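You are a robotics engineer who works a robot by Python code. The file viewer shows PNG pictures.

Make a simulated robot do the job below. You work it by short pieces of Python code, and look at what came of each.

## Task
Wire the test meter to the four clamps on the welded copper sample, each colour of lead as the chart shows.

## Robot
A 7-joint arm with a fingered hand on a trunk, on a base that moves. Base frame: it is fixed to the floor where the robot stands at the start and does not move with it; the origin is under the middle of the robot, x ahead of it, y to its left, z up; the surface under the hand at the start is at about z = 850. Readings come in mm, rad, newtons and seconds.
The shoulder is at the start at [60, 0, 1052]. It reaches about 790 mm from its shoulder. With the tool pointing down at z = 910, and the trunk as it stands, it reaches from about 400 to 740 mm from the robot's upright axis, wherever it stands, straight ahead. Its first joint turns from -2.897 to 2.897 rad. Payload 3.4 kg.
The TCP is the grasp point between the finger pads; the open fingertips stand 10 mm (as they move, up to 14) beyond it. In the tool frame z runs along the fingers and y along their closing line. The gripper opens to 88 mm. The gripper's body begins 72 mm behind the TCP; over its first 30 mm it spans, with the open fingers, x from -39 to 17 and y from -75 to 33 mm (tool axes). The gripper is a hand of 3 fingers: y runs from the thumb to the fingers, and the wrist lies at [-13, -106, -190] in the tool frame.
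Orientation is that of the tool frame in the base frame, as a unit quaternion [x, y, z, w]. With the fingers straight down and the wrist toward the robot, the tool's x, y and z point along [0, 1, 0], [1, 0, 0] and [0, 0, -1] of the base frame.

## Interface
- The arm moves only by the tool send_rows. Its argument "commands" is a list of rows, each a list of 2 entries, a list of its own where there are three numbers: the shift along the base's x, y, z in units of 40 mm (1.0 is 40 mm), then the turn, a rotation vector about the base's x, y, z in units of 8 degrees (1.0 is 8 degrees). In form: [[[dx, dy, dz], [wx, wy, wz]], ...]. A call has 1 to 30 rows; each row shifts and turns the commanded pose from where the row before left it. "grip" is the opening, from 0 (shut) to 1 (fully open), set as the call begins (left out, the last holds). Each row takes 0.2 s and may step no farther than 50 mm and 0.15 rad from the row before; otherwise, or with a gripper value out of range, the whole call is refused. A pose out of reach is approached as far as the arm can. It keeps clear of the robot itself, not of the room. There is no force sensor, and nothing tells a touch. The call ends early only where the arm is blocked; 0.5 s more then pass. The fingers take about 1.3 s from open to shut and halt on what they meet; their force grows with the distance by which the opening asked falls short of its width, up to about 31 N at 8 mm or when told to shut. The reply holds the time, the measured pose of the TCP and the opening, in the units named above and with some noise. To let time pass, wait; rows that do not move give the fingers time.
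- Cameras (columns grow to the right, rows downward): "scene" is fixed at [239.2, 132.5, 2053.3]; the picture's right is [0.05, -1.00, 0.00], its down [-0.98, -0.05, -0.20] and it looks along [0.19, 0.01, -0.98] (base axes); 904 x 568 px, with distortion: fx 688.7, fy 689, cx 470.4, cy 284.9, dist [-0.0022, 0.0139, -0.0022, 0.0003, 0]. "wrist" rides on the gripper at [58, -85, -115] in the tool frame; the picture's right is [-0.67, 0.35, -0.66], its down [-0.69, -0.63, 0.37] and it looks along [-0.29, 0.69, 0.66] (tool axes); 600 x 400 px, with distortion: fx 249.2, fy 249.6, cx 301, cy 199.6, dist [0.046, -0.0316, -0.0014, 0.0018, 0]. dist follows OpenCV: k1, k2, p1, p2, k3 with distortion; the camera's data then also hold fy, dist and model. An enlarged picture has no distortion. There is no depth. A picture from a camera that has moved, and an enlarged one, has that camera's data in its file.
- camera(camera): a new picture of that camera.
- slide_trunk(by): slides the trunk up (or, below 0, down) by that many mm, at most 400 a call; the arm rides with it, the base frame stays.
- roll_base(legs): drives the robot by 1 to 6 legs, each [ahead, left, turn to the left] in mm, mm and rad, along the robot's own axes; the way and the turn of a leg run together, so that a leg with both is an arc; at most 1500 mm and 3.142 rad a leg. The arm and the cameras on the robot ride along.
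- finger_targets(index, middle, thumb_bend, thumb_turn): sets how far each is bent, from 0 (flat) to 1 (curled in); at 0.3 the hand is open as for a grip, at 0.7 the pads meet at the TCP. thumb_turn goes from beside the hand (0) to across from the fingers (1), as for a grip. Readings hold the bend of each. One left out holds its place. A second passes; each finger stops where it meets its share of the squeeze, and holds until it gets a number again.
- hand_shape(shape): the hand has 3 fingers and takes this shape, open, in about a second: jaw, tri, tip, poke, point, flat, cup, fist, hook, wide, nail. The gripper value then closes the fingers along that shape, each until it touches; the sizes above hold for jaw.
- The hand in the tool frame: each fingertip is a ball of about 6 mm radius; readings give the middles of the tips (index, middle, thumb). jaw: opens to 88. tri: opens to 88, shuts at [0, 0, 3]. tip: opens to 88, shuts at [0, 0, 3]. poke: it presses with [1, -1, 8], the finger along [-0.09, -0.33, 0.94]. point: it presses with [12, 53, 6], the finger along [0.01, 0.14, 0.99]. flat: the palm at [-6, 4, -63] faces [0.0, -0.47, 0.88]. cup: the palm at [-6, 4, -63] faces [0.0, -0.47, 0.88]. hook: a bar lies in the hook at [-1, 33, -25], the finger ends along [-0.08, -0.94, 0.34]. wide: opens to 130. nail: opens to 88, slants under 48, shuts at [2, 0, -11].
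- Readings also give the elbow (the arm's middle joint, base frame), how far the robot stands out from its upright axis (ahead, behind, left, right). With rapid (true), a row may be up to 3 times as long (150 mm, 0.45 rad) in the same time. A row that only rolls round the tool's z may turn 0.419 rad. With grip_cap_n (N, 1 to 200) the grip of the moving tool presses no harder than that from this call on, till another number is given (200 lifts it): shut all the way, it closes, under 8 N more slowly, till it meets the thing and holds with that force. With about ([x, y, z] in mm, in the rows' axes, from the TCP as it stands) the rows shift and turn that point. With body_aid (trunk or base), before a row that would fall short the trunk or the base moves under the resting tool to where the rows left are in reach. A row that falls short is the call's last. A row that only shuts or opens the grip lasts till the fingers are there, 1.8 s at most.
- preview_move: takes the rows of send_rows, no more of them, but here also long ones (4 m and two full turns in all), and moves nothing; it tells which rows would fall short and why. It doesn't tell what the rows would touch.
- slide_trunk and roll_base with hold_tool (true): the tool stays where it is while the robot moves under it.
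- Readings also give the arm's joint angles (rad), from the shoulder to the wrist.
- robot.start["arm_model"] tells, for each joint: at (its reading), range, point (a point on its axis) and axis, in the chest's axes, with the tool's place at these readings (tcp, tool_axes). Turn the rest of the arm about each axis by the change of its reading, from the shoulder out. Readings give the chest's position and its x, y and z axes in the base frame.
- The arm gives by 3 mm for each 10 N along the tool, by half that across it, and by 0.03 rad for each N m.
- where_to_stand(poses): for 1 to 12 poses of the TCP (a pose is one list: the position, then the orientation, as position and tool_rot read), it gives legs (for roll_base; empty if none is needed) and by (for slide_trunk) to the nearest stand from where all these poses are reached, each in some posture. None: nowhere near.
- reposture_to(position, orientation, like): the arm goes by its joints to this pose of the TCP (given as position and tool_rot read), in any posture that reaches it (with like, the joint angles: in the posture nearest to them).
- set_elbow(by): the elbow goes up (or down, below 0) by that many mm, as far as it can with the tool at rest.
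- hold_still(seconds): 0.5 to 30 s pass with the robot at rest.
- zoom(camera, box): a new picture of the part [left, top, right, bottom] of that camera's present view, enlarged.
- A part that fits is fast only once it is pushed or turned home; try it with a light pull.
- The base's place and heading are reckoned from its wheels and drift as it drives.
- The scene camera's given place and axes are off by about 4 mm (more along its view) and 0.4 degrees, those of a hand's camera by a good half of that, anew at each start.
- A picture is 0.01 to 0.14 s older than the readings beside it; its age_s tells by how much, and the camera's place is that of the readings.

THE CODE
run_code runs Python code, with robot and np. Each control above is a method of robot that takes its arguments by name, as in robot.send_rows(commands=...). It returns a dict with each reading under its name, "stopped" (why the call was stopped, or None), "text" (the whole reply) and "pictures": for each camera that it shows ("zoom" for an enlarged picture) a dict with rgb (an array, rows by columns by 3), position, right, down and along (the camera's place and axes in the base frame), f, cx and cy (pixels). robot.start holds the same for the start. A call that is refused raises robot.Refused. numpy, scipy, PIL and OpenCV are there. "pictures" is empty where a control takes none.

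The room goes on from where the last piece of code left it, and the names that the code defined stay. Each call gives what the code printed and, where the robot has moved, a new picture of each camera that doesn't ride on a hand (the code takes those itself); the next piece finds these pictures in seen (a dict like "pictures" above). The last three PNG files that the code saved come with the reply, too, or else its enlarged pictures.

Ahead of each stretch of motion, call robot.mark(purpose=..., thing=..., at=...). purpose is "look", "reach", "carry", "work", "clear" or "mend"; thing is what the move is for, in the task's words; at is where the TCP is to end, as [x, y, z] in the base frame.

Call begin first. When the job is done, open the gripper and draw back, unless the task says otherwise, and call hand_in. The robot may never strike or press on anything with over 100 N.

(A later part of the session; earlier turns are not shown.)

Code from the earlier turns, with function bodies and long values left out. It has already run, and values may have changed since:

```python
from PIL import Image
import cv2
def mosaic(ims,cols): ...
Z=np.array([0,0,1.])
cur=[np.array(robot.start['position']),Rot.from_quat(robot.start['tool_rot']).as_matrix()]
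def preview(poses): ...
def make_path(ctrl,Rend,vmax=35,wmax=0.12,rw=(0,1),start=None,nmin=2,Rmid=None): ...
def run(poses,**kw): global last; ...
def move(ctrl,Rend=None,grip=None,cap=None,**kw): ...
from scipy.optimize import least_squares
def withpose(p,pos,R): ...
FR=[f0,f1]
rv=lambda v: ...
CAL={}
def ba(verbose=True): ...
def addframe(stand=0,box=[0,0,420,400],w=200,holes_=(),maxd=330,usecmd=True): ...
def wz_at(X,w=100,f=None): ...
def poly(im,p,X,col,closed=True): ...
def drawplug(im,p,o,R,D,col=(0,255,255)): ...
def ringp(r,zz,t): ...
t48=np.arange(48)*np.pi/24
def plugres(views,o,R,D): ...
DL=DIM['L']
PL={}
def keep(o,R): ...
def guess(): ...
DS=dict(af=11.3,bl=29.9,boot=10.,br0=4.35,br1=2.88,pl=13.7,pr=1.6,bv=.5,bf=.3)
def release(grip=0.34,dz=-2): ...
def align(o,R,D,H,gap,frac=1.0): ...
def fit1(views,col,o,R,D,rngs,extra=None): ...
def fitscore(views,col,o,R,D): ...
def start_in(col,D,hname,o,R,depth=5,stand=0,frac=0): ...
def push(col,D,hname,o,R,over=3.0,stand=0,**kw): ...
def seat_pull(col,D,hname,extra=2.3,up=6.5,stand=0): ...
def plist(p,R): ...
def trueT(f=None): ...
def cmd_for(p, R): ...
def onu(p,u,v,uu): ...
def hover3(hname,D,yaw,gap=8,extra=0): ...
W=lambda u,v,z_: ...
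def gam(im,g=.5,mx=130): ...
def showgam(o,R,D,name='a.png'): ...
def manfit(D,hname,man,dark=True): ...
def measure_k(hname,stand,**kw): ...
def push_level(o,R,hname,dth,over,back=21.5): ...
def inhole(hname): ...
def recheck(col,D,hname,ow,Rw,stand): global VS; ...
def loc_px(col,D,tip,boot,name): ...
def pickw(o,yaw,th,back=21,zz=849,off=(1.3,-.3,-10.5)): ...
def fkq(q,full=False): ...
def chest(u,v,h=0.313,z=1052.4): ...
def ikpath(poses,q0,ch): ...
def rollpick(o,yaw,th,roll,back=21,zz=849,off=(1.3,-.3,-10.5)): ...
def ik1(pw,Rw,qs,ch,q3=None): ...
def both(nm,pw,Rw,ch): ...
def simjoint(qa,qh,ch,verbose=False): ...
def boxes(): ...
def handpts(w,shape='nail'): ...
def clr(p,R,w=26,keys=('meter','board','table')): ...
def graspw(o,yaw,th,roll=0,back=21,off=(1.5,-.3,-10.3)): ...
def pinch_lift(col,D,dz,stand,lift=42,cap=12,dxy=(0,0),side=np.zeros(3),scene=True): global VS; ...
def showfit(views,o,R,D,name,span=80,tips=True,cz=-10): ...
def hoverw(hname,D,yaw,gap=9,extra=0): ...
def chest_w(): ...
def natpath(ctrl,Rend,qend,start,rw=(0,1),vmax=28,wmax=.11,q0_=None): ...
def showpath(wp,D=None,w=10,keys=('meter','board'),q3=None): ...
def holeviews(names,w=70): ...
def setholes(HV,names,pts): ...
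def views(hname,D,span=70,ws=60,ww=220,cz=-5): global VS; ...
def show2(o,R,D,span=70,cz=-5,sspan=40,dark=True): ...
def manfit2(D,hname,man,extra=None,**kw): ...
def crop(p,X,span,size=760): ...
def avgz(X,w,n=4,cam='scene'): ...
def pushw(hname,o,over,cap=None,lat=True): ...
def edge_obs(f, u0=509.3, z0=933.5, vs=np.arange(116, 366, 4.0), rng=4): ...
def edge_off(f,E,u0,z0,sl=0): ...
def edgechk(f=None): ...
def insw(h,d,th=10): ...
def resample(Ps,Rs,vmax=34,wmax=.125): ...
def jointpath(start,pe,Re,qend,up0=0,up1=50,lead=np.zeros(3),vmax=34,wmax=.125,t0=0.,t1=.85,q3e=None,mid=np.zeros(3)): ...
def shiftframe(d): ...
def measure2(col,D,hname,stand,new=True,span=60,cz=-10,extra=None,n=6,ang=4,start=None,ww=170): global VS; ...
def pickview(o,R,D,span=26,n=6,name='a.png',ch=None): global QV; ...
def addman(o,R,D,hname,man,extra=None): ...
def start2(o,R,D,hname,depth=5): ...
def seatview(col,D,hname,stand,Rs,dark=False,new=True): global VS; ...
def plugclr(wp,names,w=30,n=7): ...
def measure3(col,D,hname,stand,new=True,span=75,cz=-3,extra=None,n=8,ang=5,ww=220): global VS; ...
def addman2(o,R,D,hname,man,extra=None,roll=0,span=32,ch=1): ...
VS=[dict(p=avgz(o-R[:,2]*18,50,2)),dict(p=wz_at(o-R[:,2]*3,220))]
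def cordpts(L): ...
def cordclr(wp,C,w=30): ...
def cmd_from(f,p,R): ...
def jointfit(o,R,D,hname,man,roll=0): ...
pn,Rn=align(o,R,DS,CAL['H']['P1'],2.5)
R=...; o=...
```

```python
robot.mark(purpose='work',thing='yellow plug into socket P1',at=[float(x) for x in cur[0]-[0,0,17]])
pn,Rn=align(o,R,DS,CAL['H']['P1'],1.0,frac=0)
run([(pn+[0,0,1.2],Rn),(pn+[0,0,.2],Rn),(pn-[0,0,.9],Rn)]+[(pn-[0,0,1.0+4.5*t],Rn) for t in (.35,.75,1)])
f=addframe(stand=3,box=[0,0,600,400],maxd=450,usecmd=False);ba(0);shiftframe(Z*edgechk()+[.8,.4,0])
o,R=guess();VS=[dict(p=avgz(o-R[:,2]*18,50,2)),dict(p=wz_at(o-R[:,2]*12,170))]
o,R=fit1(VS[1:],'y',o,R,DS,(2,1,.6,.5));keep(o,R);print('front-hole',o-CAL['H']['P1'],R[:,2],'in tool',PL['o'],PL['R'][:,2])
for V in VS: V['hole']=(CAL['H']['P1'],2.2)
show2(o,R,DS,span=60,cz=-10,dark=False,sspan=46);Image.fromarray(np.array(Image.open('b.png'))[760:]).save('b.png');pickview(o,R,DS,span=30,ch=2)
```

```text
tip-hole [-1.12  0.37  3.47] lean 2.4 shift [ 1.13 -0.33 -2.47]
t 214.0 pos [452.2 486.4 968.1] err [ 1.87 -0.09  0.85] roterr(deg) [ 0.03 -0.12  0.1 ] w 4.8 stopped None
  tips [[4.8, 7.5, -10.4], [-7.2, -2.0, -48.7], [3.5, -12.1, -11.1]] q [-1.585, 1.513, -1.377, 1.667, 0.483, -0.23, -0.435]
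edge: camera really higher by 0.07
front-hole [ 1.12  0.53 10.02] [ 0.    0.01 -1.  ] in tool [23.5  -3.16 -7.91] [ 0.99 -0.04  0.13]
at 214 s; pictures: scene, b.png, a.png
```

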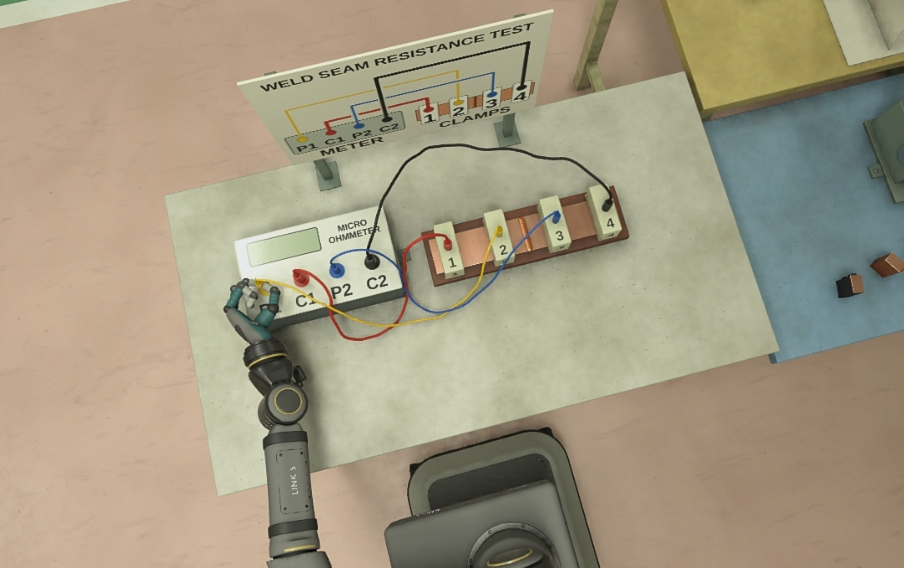

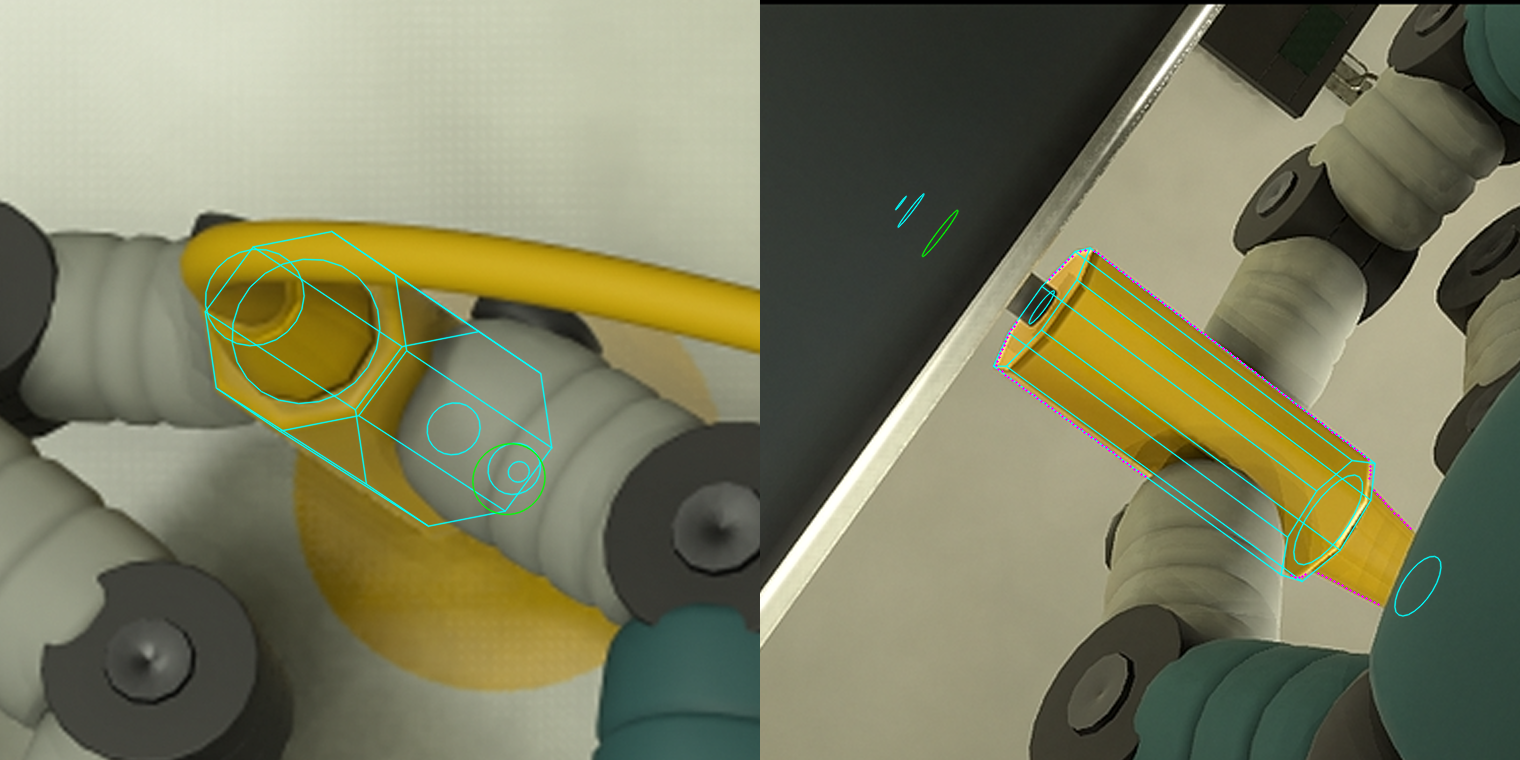

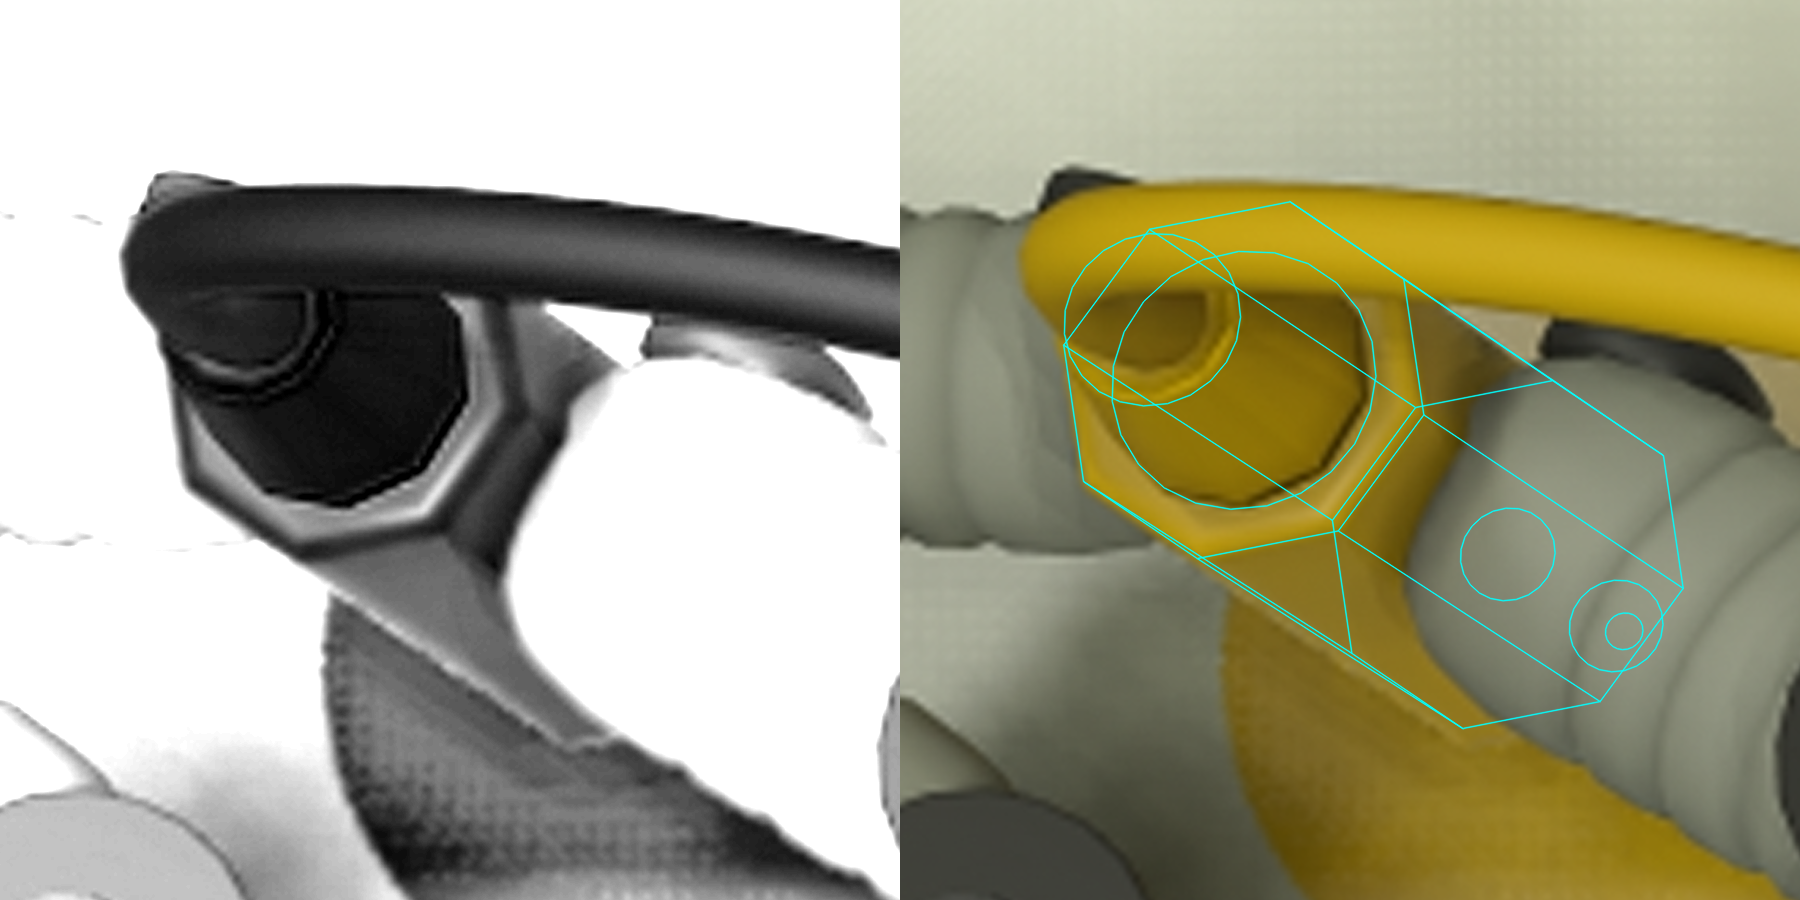

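```python
H=CAL['H']['P1'];o=np.r_[H[:2]+[.5,.3],o[2]];Rseat=R.copy()
pushw('P1',o,5.8,lat=True)
o,R=seatview('y',DS,'P1',3,Rseat)
```

```text
t 215.3 pos [451.5 485.6 954.9] err [ 1.67 -0.59  3.87] roterr(deg) [ 0.19 -0.06  0.1 ] w 5.5 stopped None
  tips [[4.8, 7.5, -10.4], [-7.2, -2.0, -48.7], [2.8, -12.3, -11.9]] q [-1.587, 1.562, -1.375, 1.658, 0.522, -0.229, -0.424]
edge: camera really higher by 0.20
if rigid [-0.57 -0.41 -2.36]
score 67 front-hole [-0.09 -0.14 -0.46] axis [ 0.  0. -1.] in tool [21.57 -2.71 -7.74]
at 215 s; pictures: scene, b.png
```

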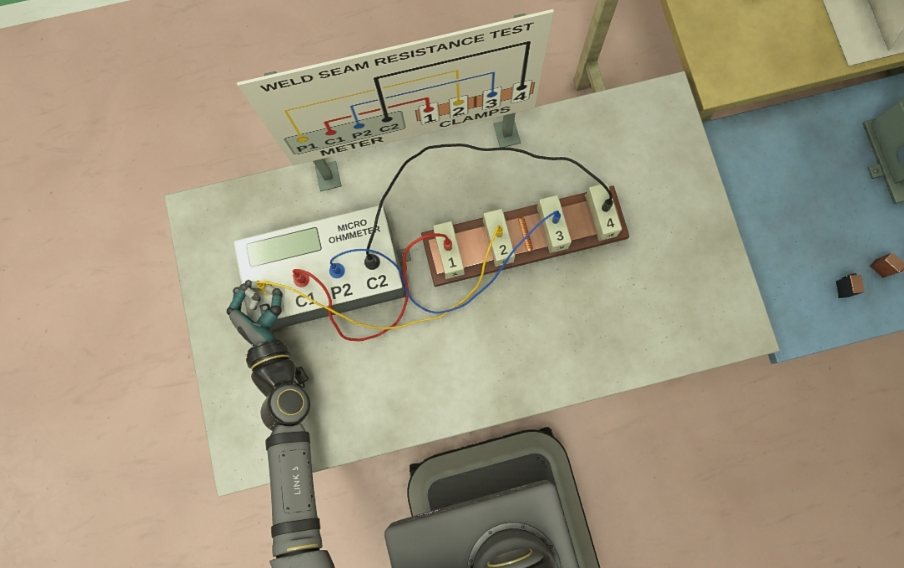

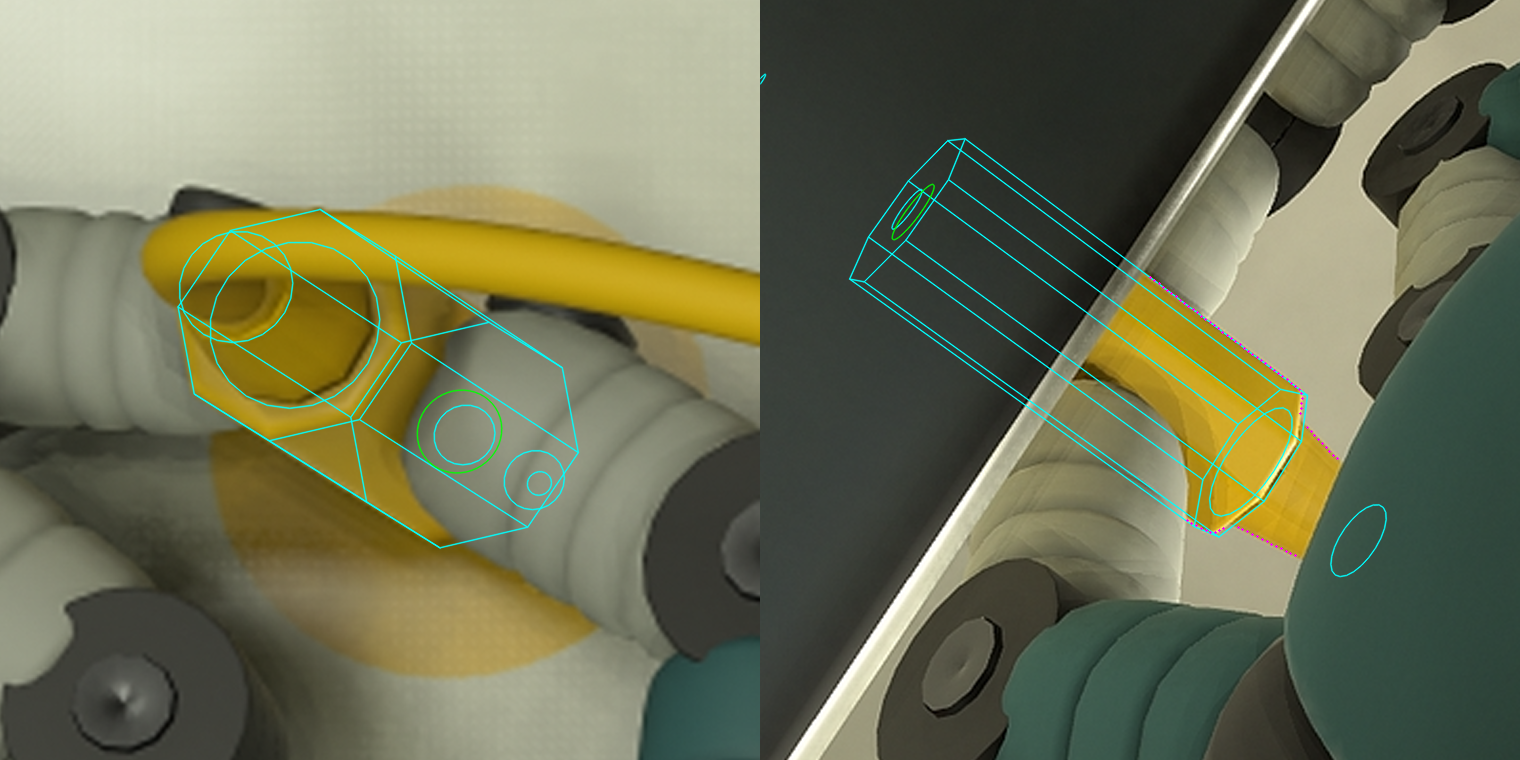

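```python
p0=cur[0].copy();Rseat=R.copy()
run([(p0+[0,0,d],cur[1]) for d in (2,6,7.5)])
o,R=seatview('y',DS,'P1',3,Rseat)
```

```text
t 216.2 pos [451.7 485.5 958.2] err [ 1.87 -0.69 -0.33] roterr(deg) [-0.19  0.07  0.2 ] w 5.7 stopped None
  tips [[4.8, 7.5, -10.4], [-7.2, -2.0, -48.7], [3.6, -13.3, -12.4]] q [-1.588, 1.543, -1.374, 1.663, 0.504, -0.229, -0.428]
edge: camera really higher by -0.48
if rigid [ 0.08 -0.37  1.89]
score 77 front-hole [-0.01 -0.39 -0.42] axis [ 0.  0. -1.] in tool [23.87 -2.84 -7.52]
at 216 s; pictures: scene, b.png
```

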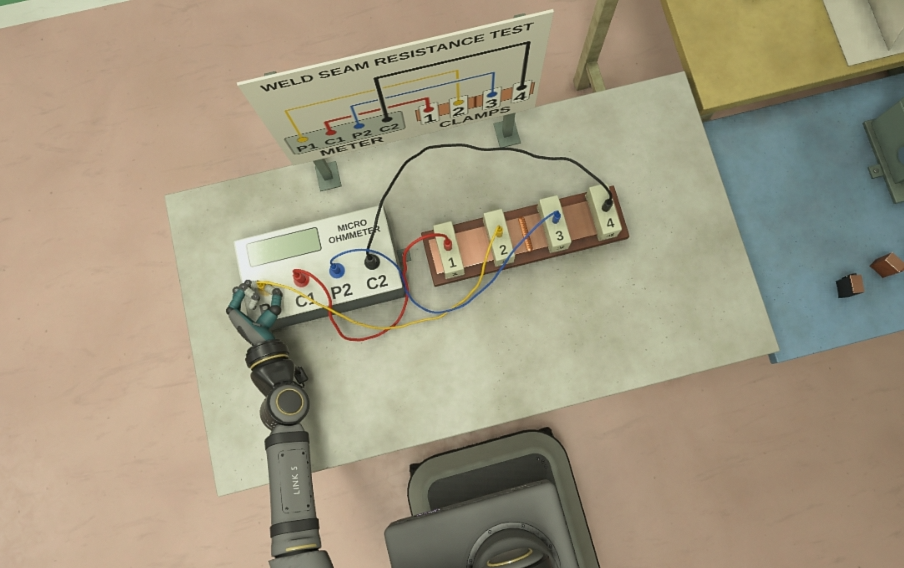

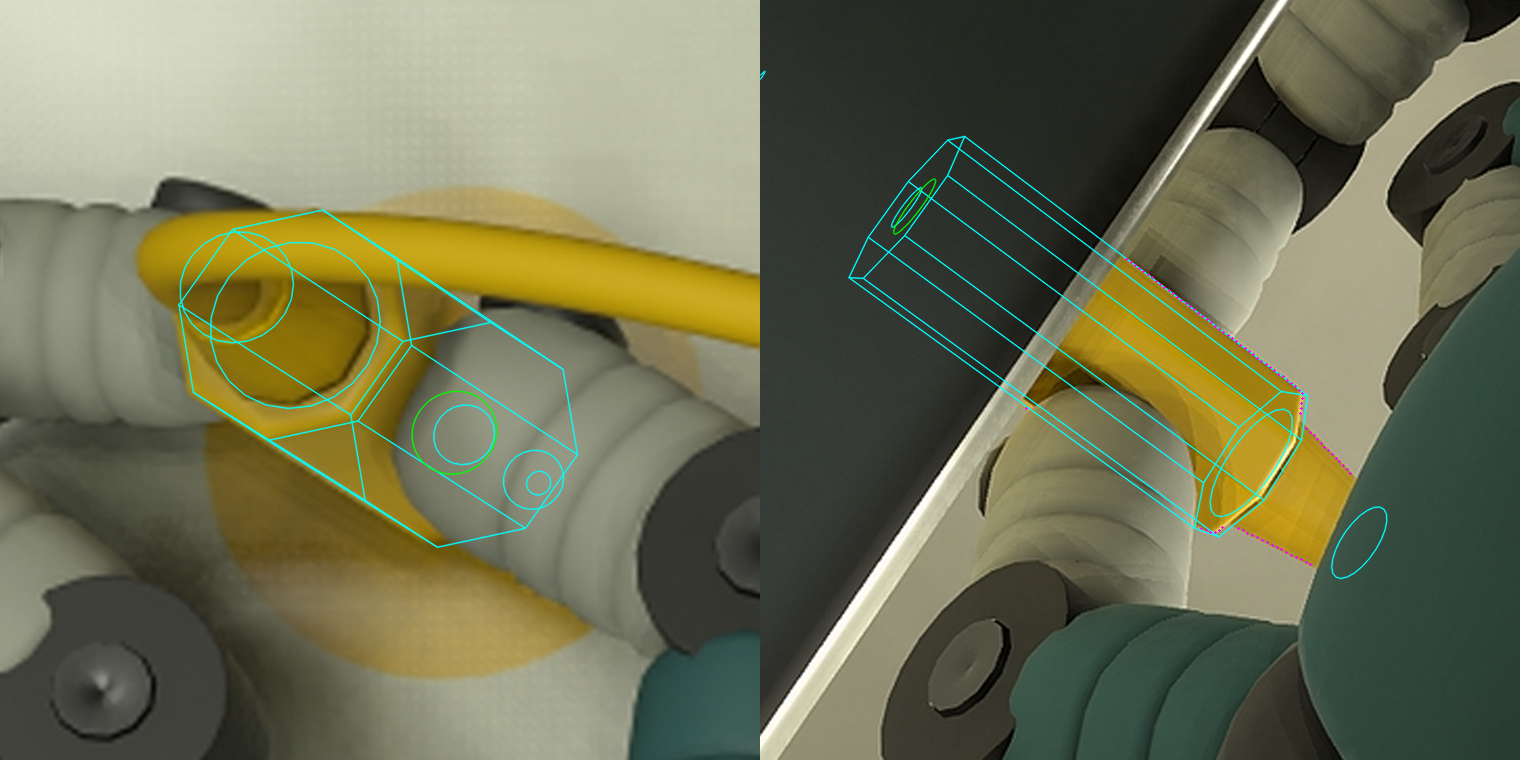

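```python
zt=cur[1][:,2].copy();zt[2]=0;zt/=np.linalg.norm(zt)
p1=cur[0]+[0,0,-.8];pe=p1-140*zt+W(-10,0,75)
path=make_path([p1-60*zt+[0,0,3],p1-115*zt+W(-5,0,25),pe],cur[1],vmax=30,start=(p1,cur[1]))
r=preview([(p1,cur[1])]+path)
if 'every row is in reach' in r['text']:
    robot.mark(purpose='clear',thing='yellow plug in socket P1',at=[float(x) for x in pe])
    release(0.32,-.8)
    run(path,grip=0.6)
    w=robot.camera(camera='wrist')['pictures']['wrist'];Image.fromarray(cv2.resize(w['rgb'],None,fx=2,fy=2,interpolation=cv2.INTER_CUBIC)).save('a.png')
```

```text
every row is in reach
fingertips at the last pose, as now bent (base frame): [[296.0, 520.0, 1030.0], [257.0, 519.0, 1046.0], [290.0, 501.0, 1030.0]]
t 217.8 pos [451.8 485.5 958.4] err [ 1.97 -0.69  0.67] roterr(deg) [-0.12  0.06  0.11] w 28.3 stopped None
  tips [[2.2, 19.6, -11.0], [-7.3, -2.6, -39.8], [0.9, -20.8, -11.0]] q [-1.587, 1.546, -1.375, 1.662, 0.508, -0.229, -0.428]
t 220.7 pos [ 305.9  512.8 1033.1] err [2.62 0.71 0.37] roterr(deg) [-0.03  0.05  0.19] w 53.4 stopped None
  tips [[-0.1, 32.1, -7.4], [-7.3, -2.6, -39.8], [0.3, -32.6, -7.8]] q [-1.932, 0.929, -1.155, 1.854, 1.538, -0.476, -1.937]
at 221 s; pictures: scene, a.png
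```

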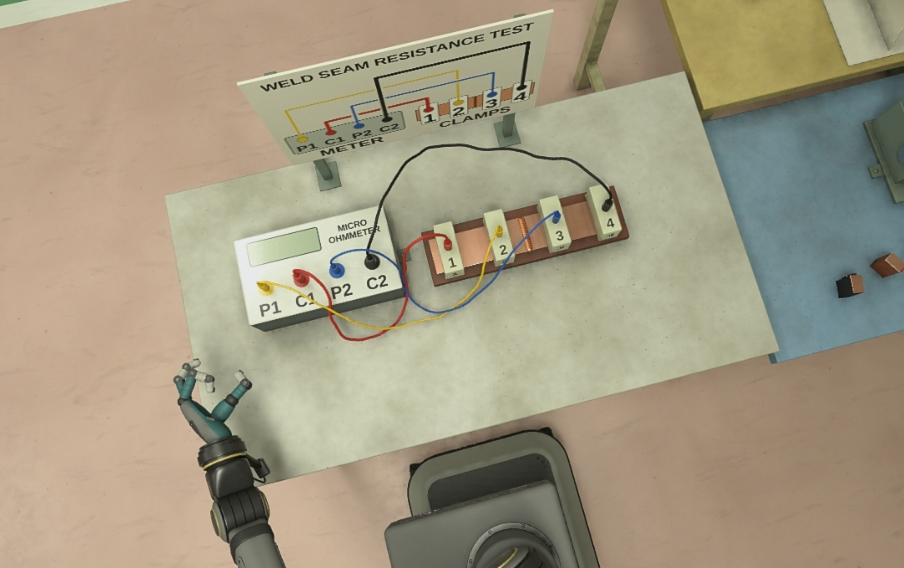

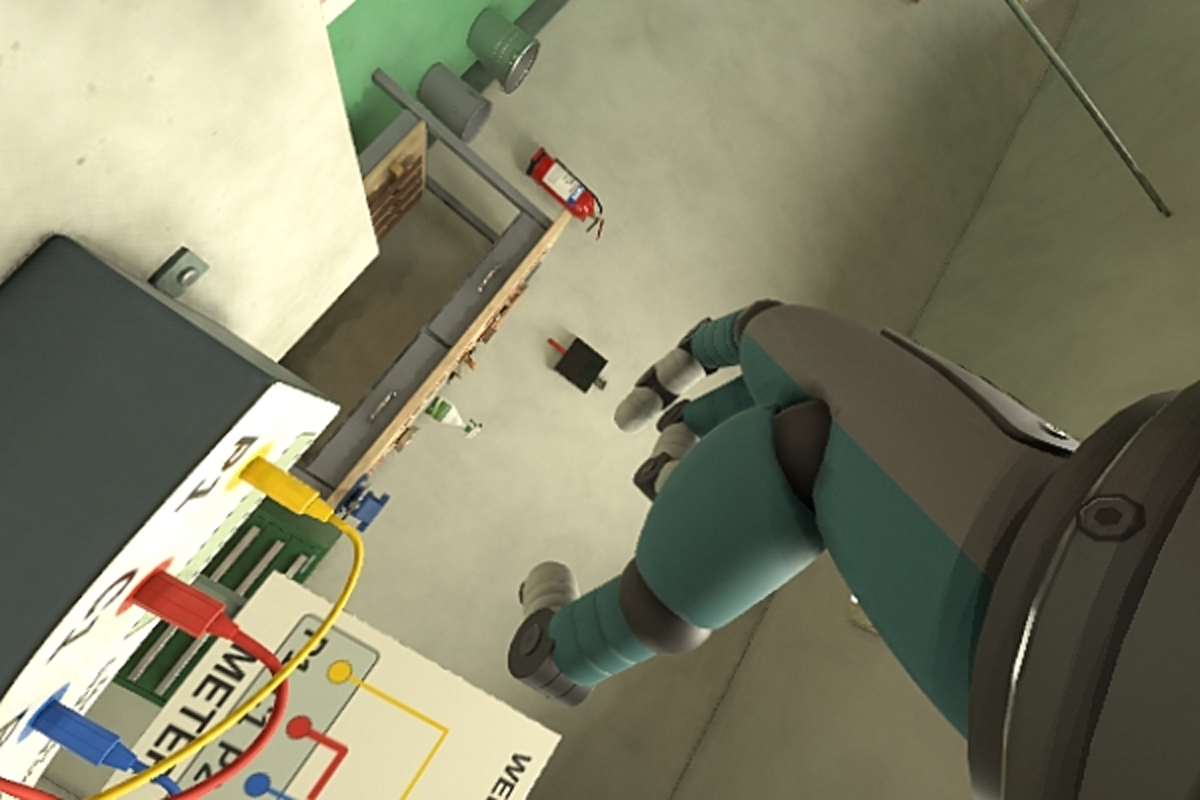

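```python
ims=[]
for k,D in (('P1',DS),('C1',DL),('P2',DS),('C2',DL),('c1',DL),('c2',DS),('c3',DS),('c4',DL)):
    H=CAL['H'][k];o=H+[0,0,-.5];R=np.diag([1.,-1,-1]);q=crop(avgz(o+Z*18,40,2),o+Z*18,38,size=480);im=gam(q['rgb'].astype(float),.8,200) if k in('C2','c4') else q['rgb'].copy()
    rr=D['af']/2*1.04
    poly(im,q,o+ringp(rr,0,t48),(0,255,255));poly(im,q,o+ringp(D['br0'],D['bl'],t48),(0,255,255));poly(im,q,o+ringp(D['br1'],D['bl']+D['boot'],t48),(0,255,255))
    cv2.putText(im,k,(10,30),0,1,(255,0,255),2);ims.append(im)
Image.fromarray(mosaic(ims,4)).save('a.png')
f=addframe(stand=3,box=[0,0,600,400],maxd=450,usecmd=False);ba(0)
Image.fromarray(mosaic([wz_at(CAL['H'][k]+Z*12,70)['rgb'] for k in ('P1','C1','P2')],3)).save('b.png')
p=robot.zoom(camera='scene',box=[200,0,680,360])['pictures']['zoom'];Image.fromarray(cv2.resize(p['rgb'],None,fx=1.6,fy=1.6,interpolation=cv2.INTER_CUBIC)).save('c.png')
```

```text
at 221 s; pictures: a.png, b.png, c.png
```

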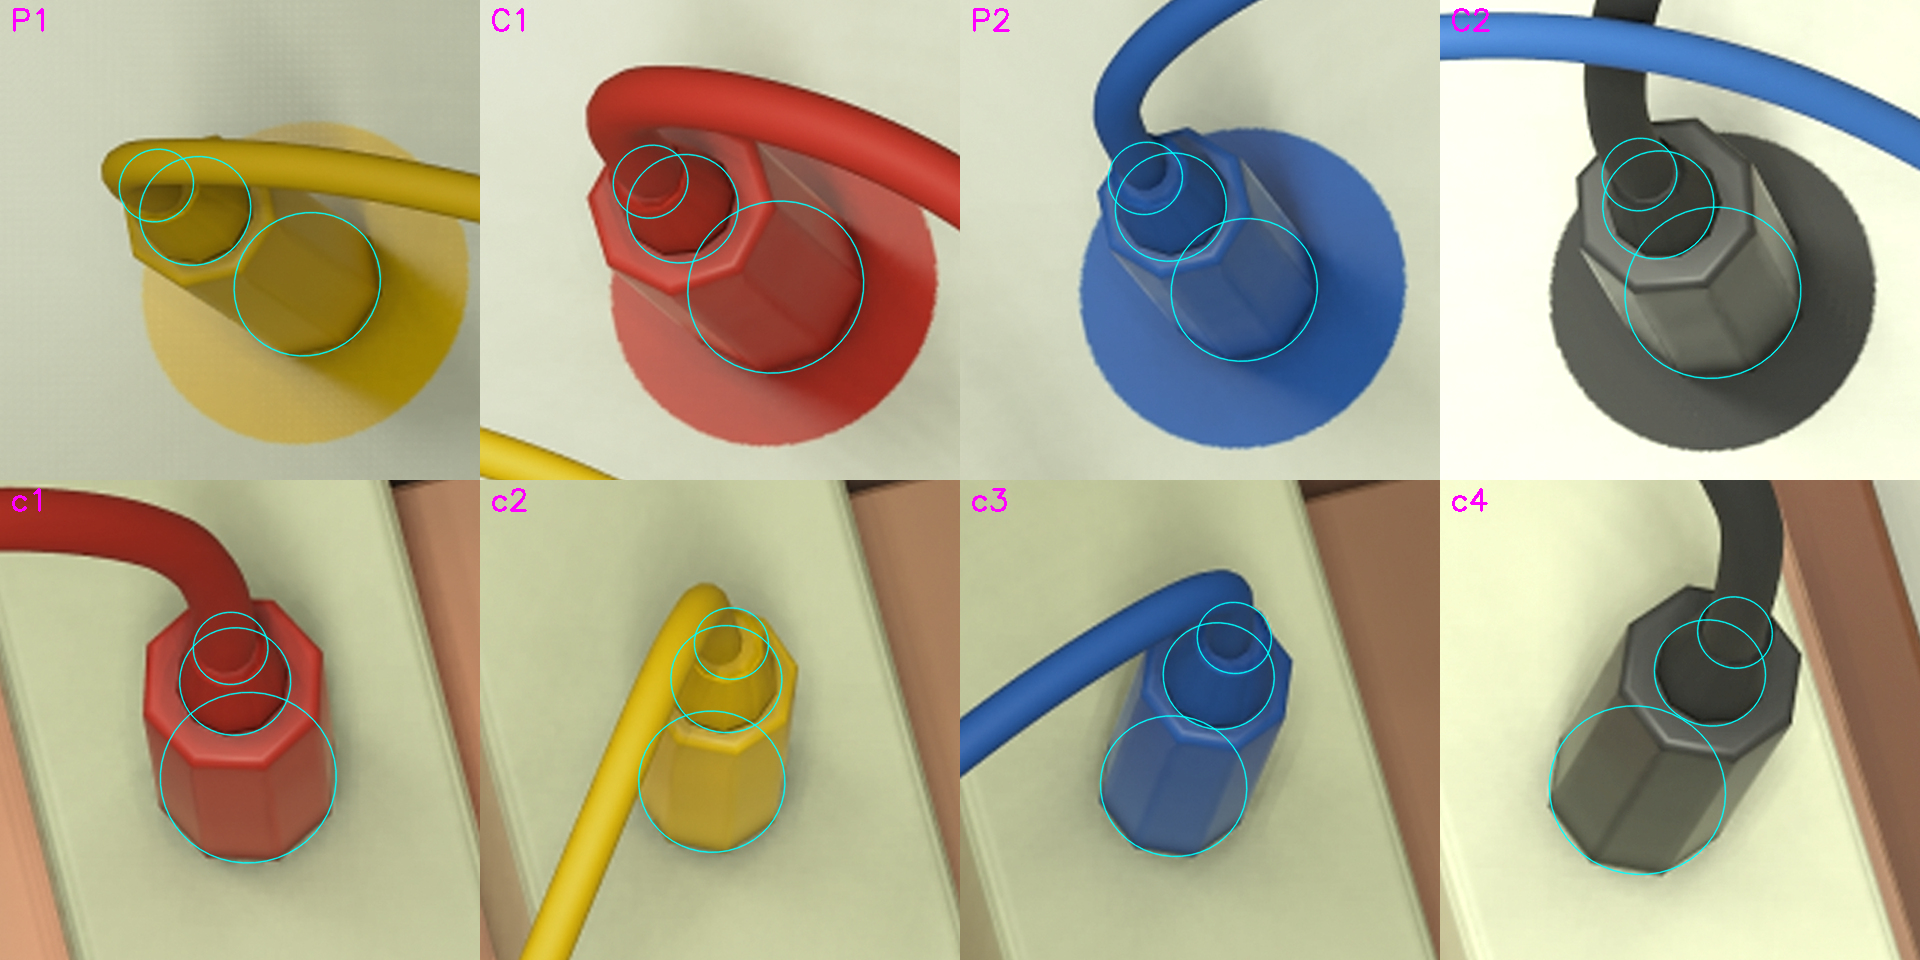

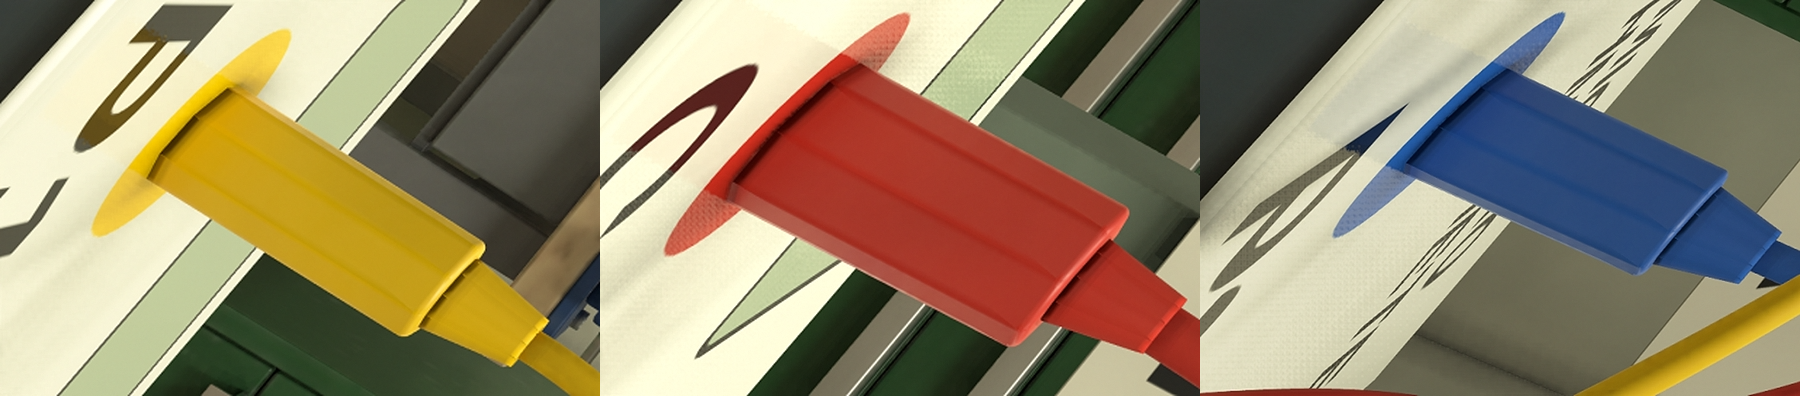

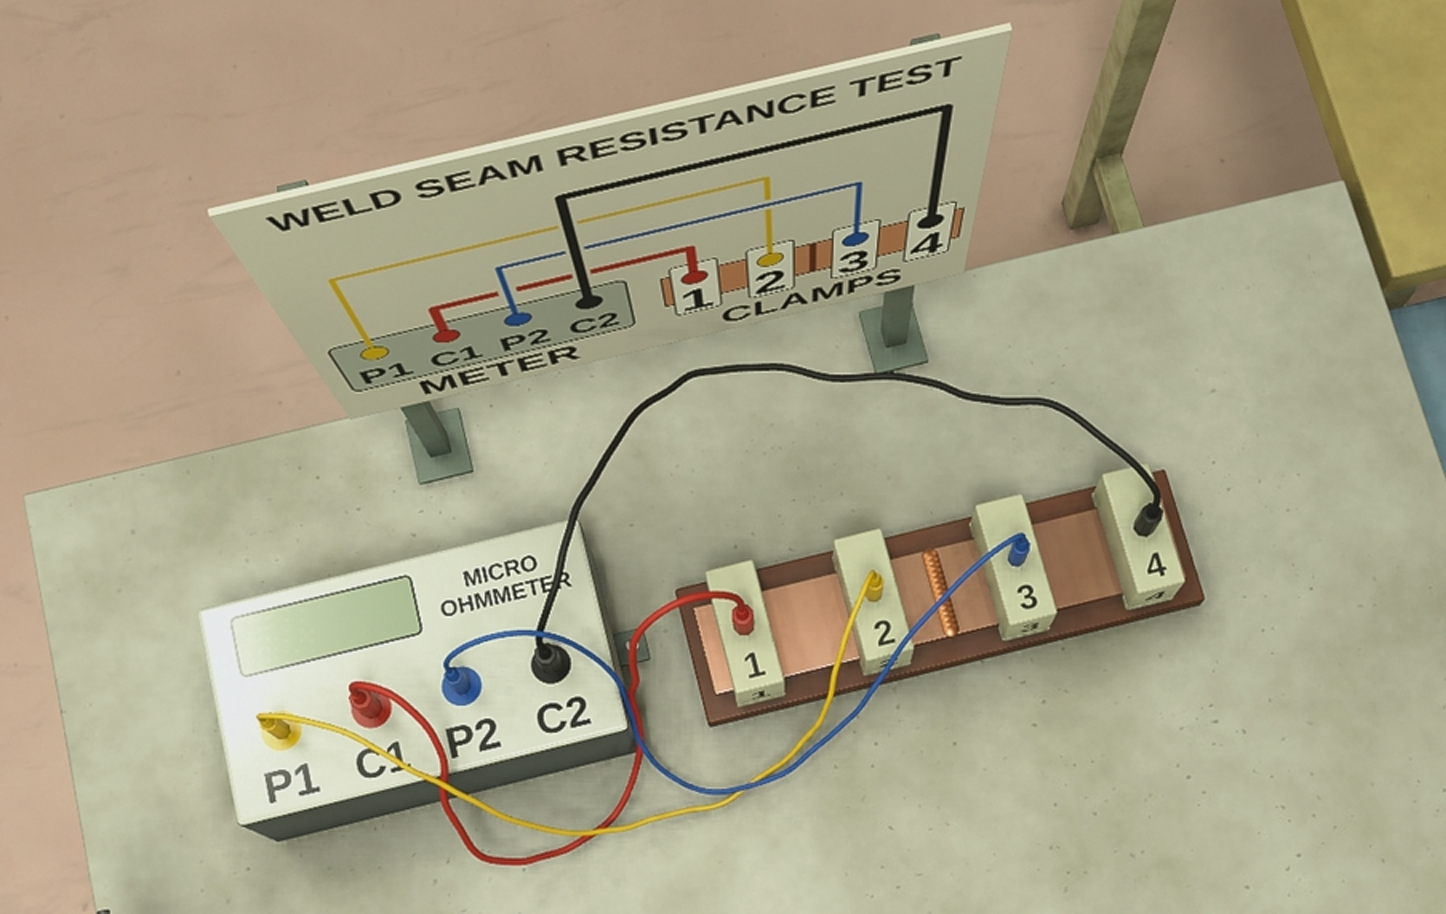

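Request:
hand_in()

```text
Handed in.
```

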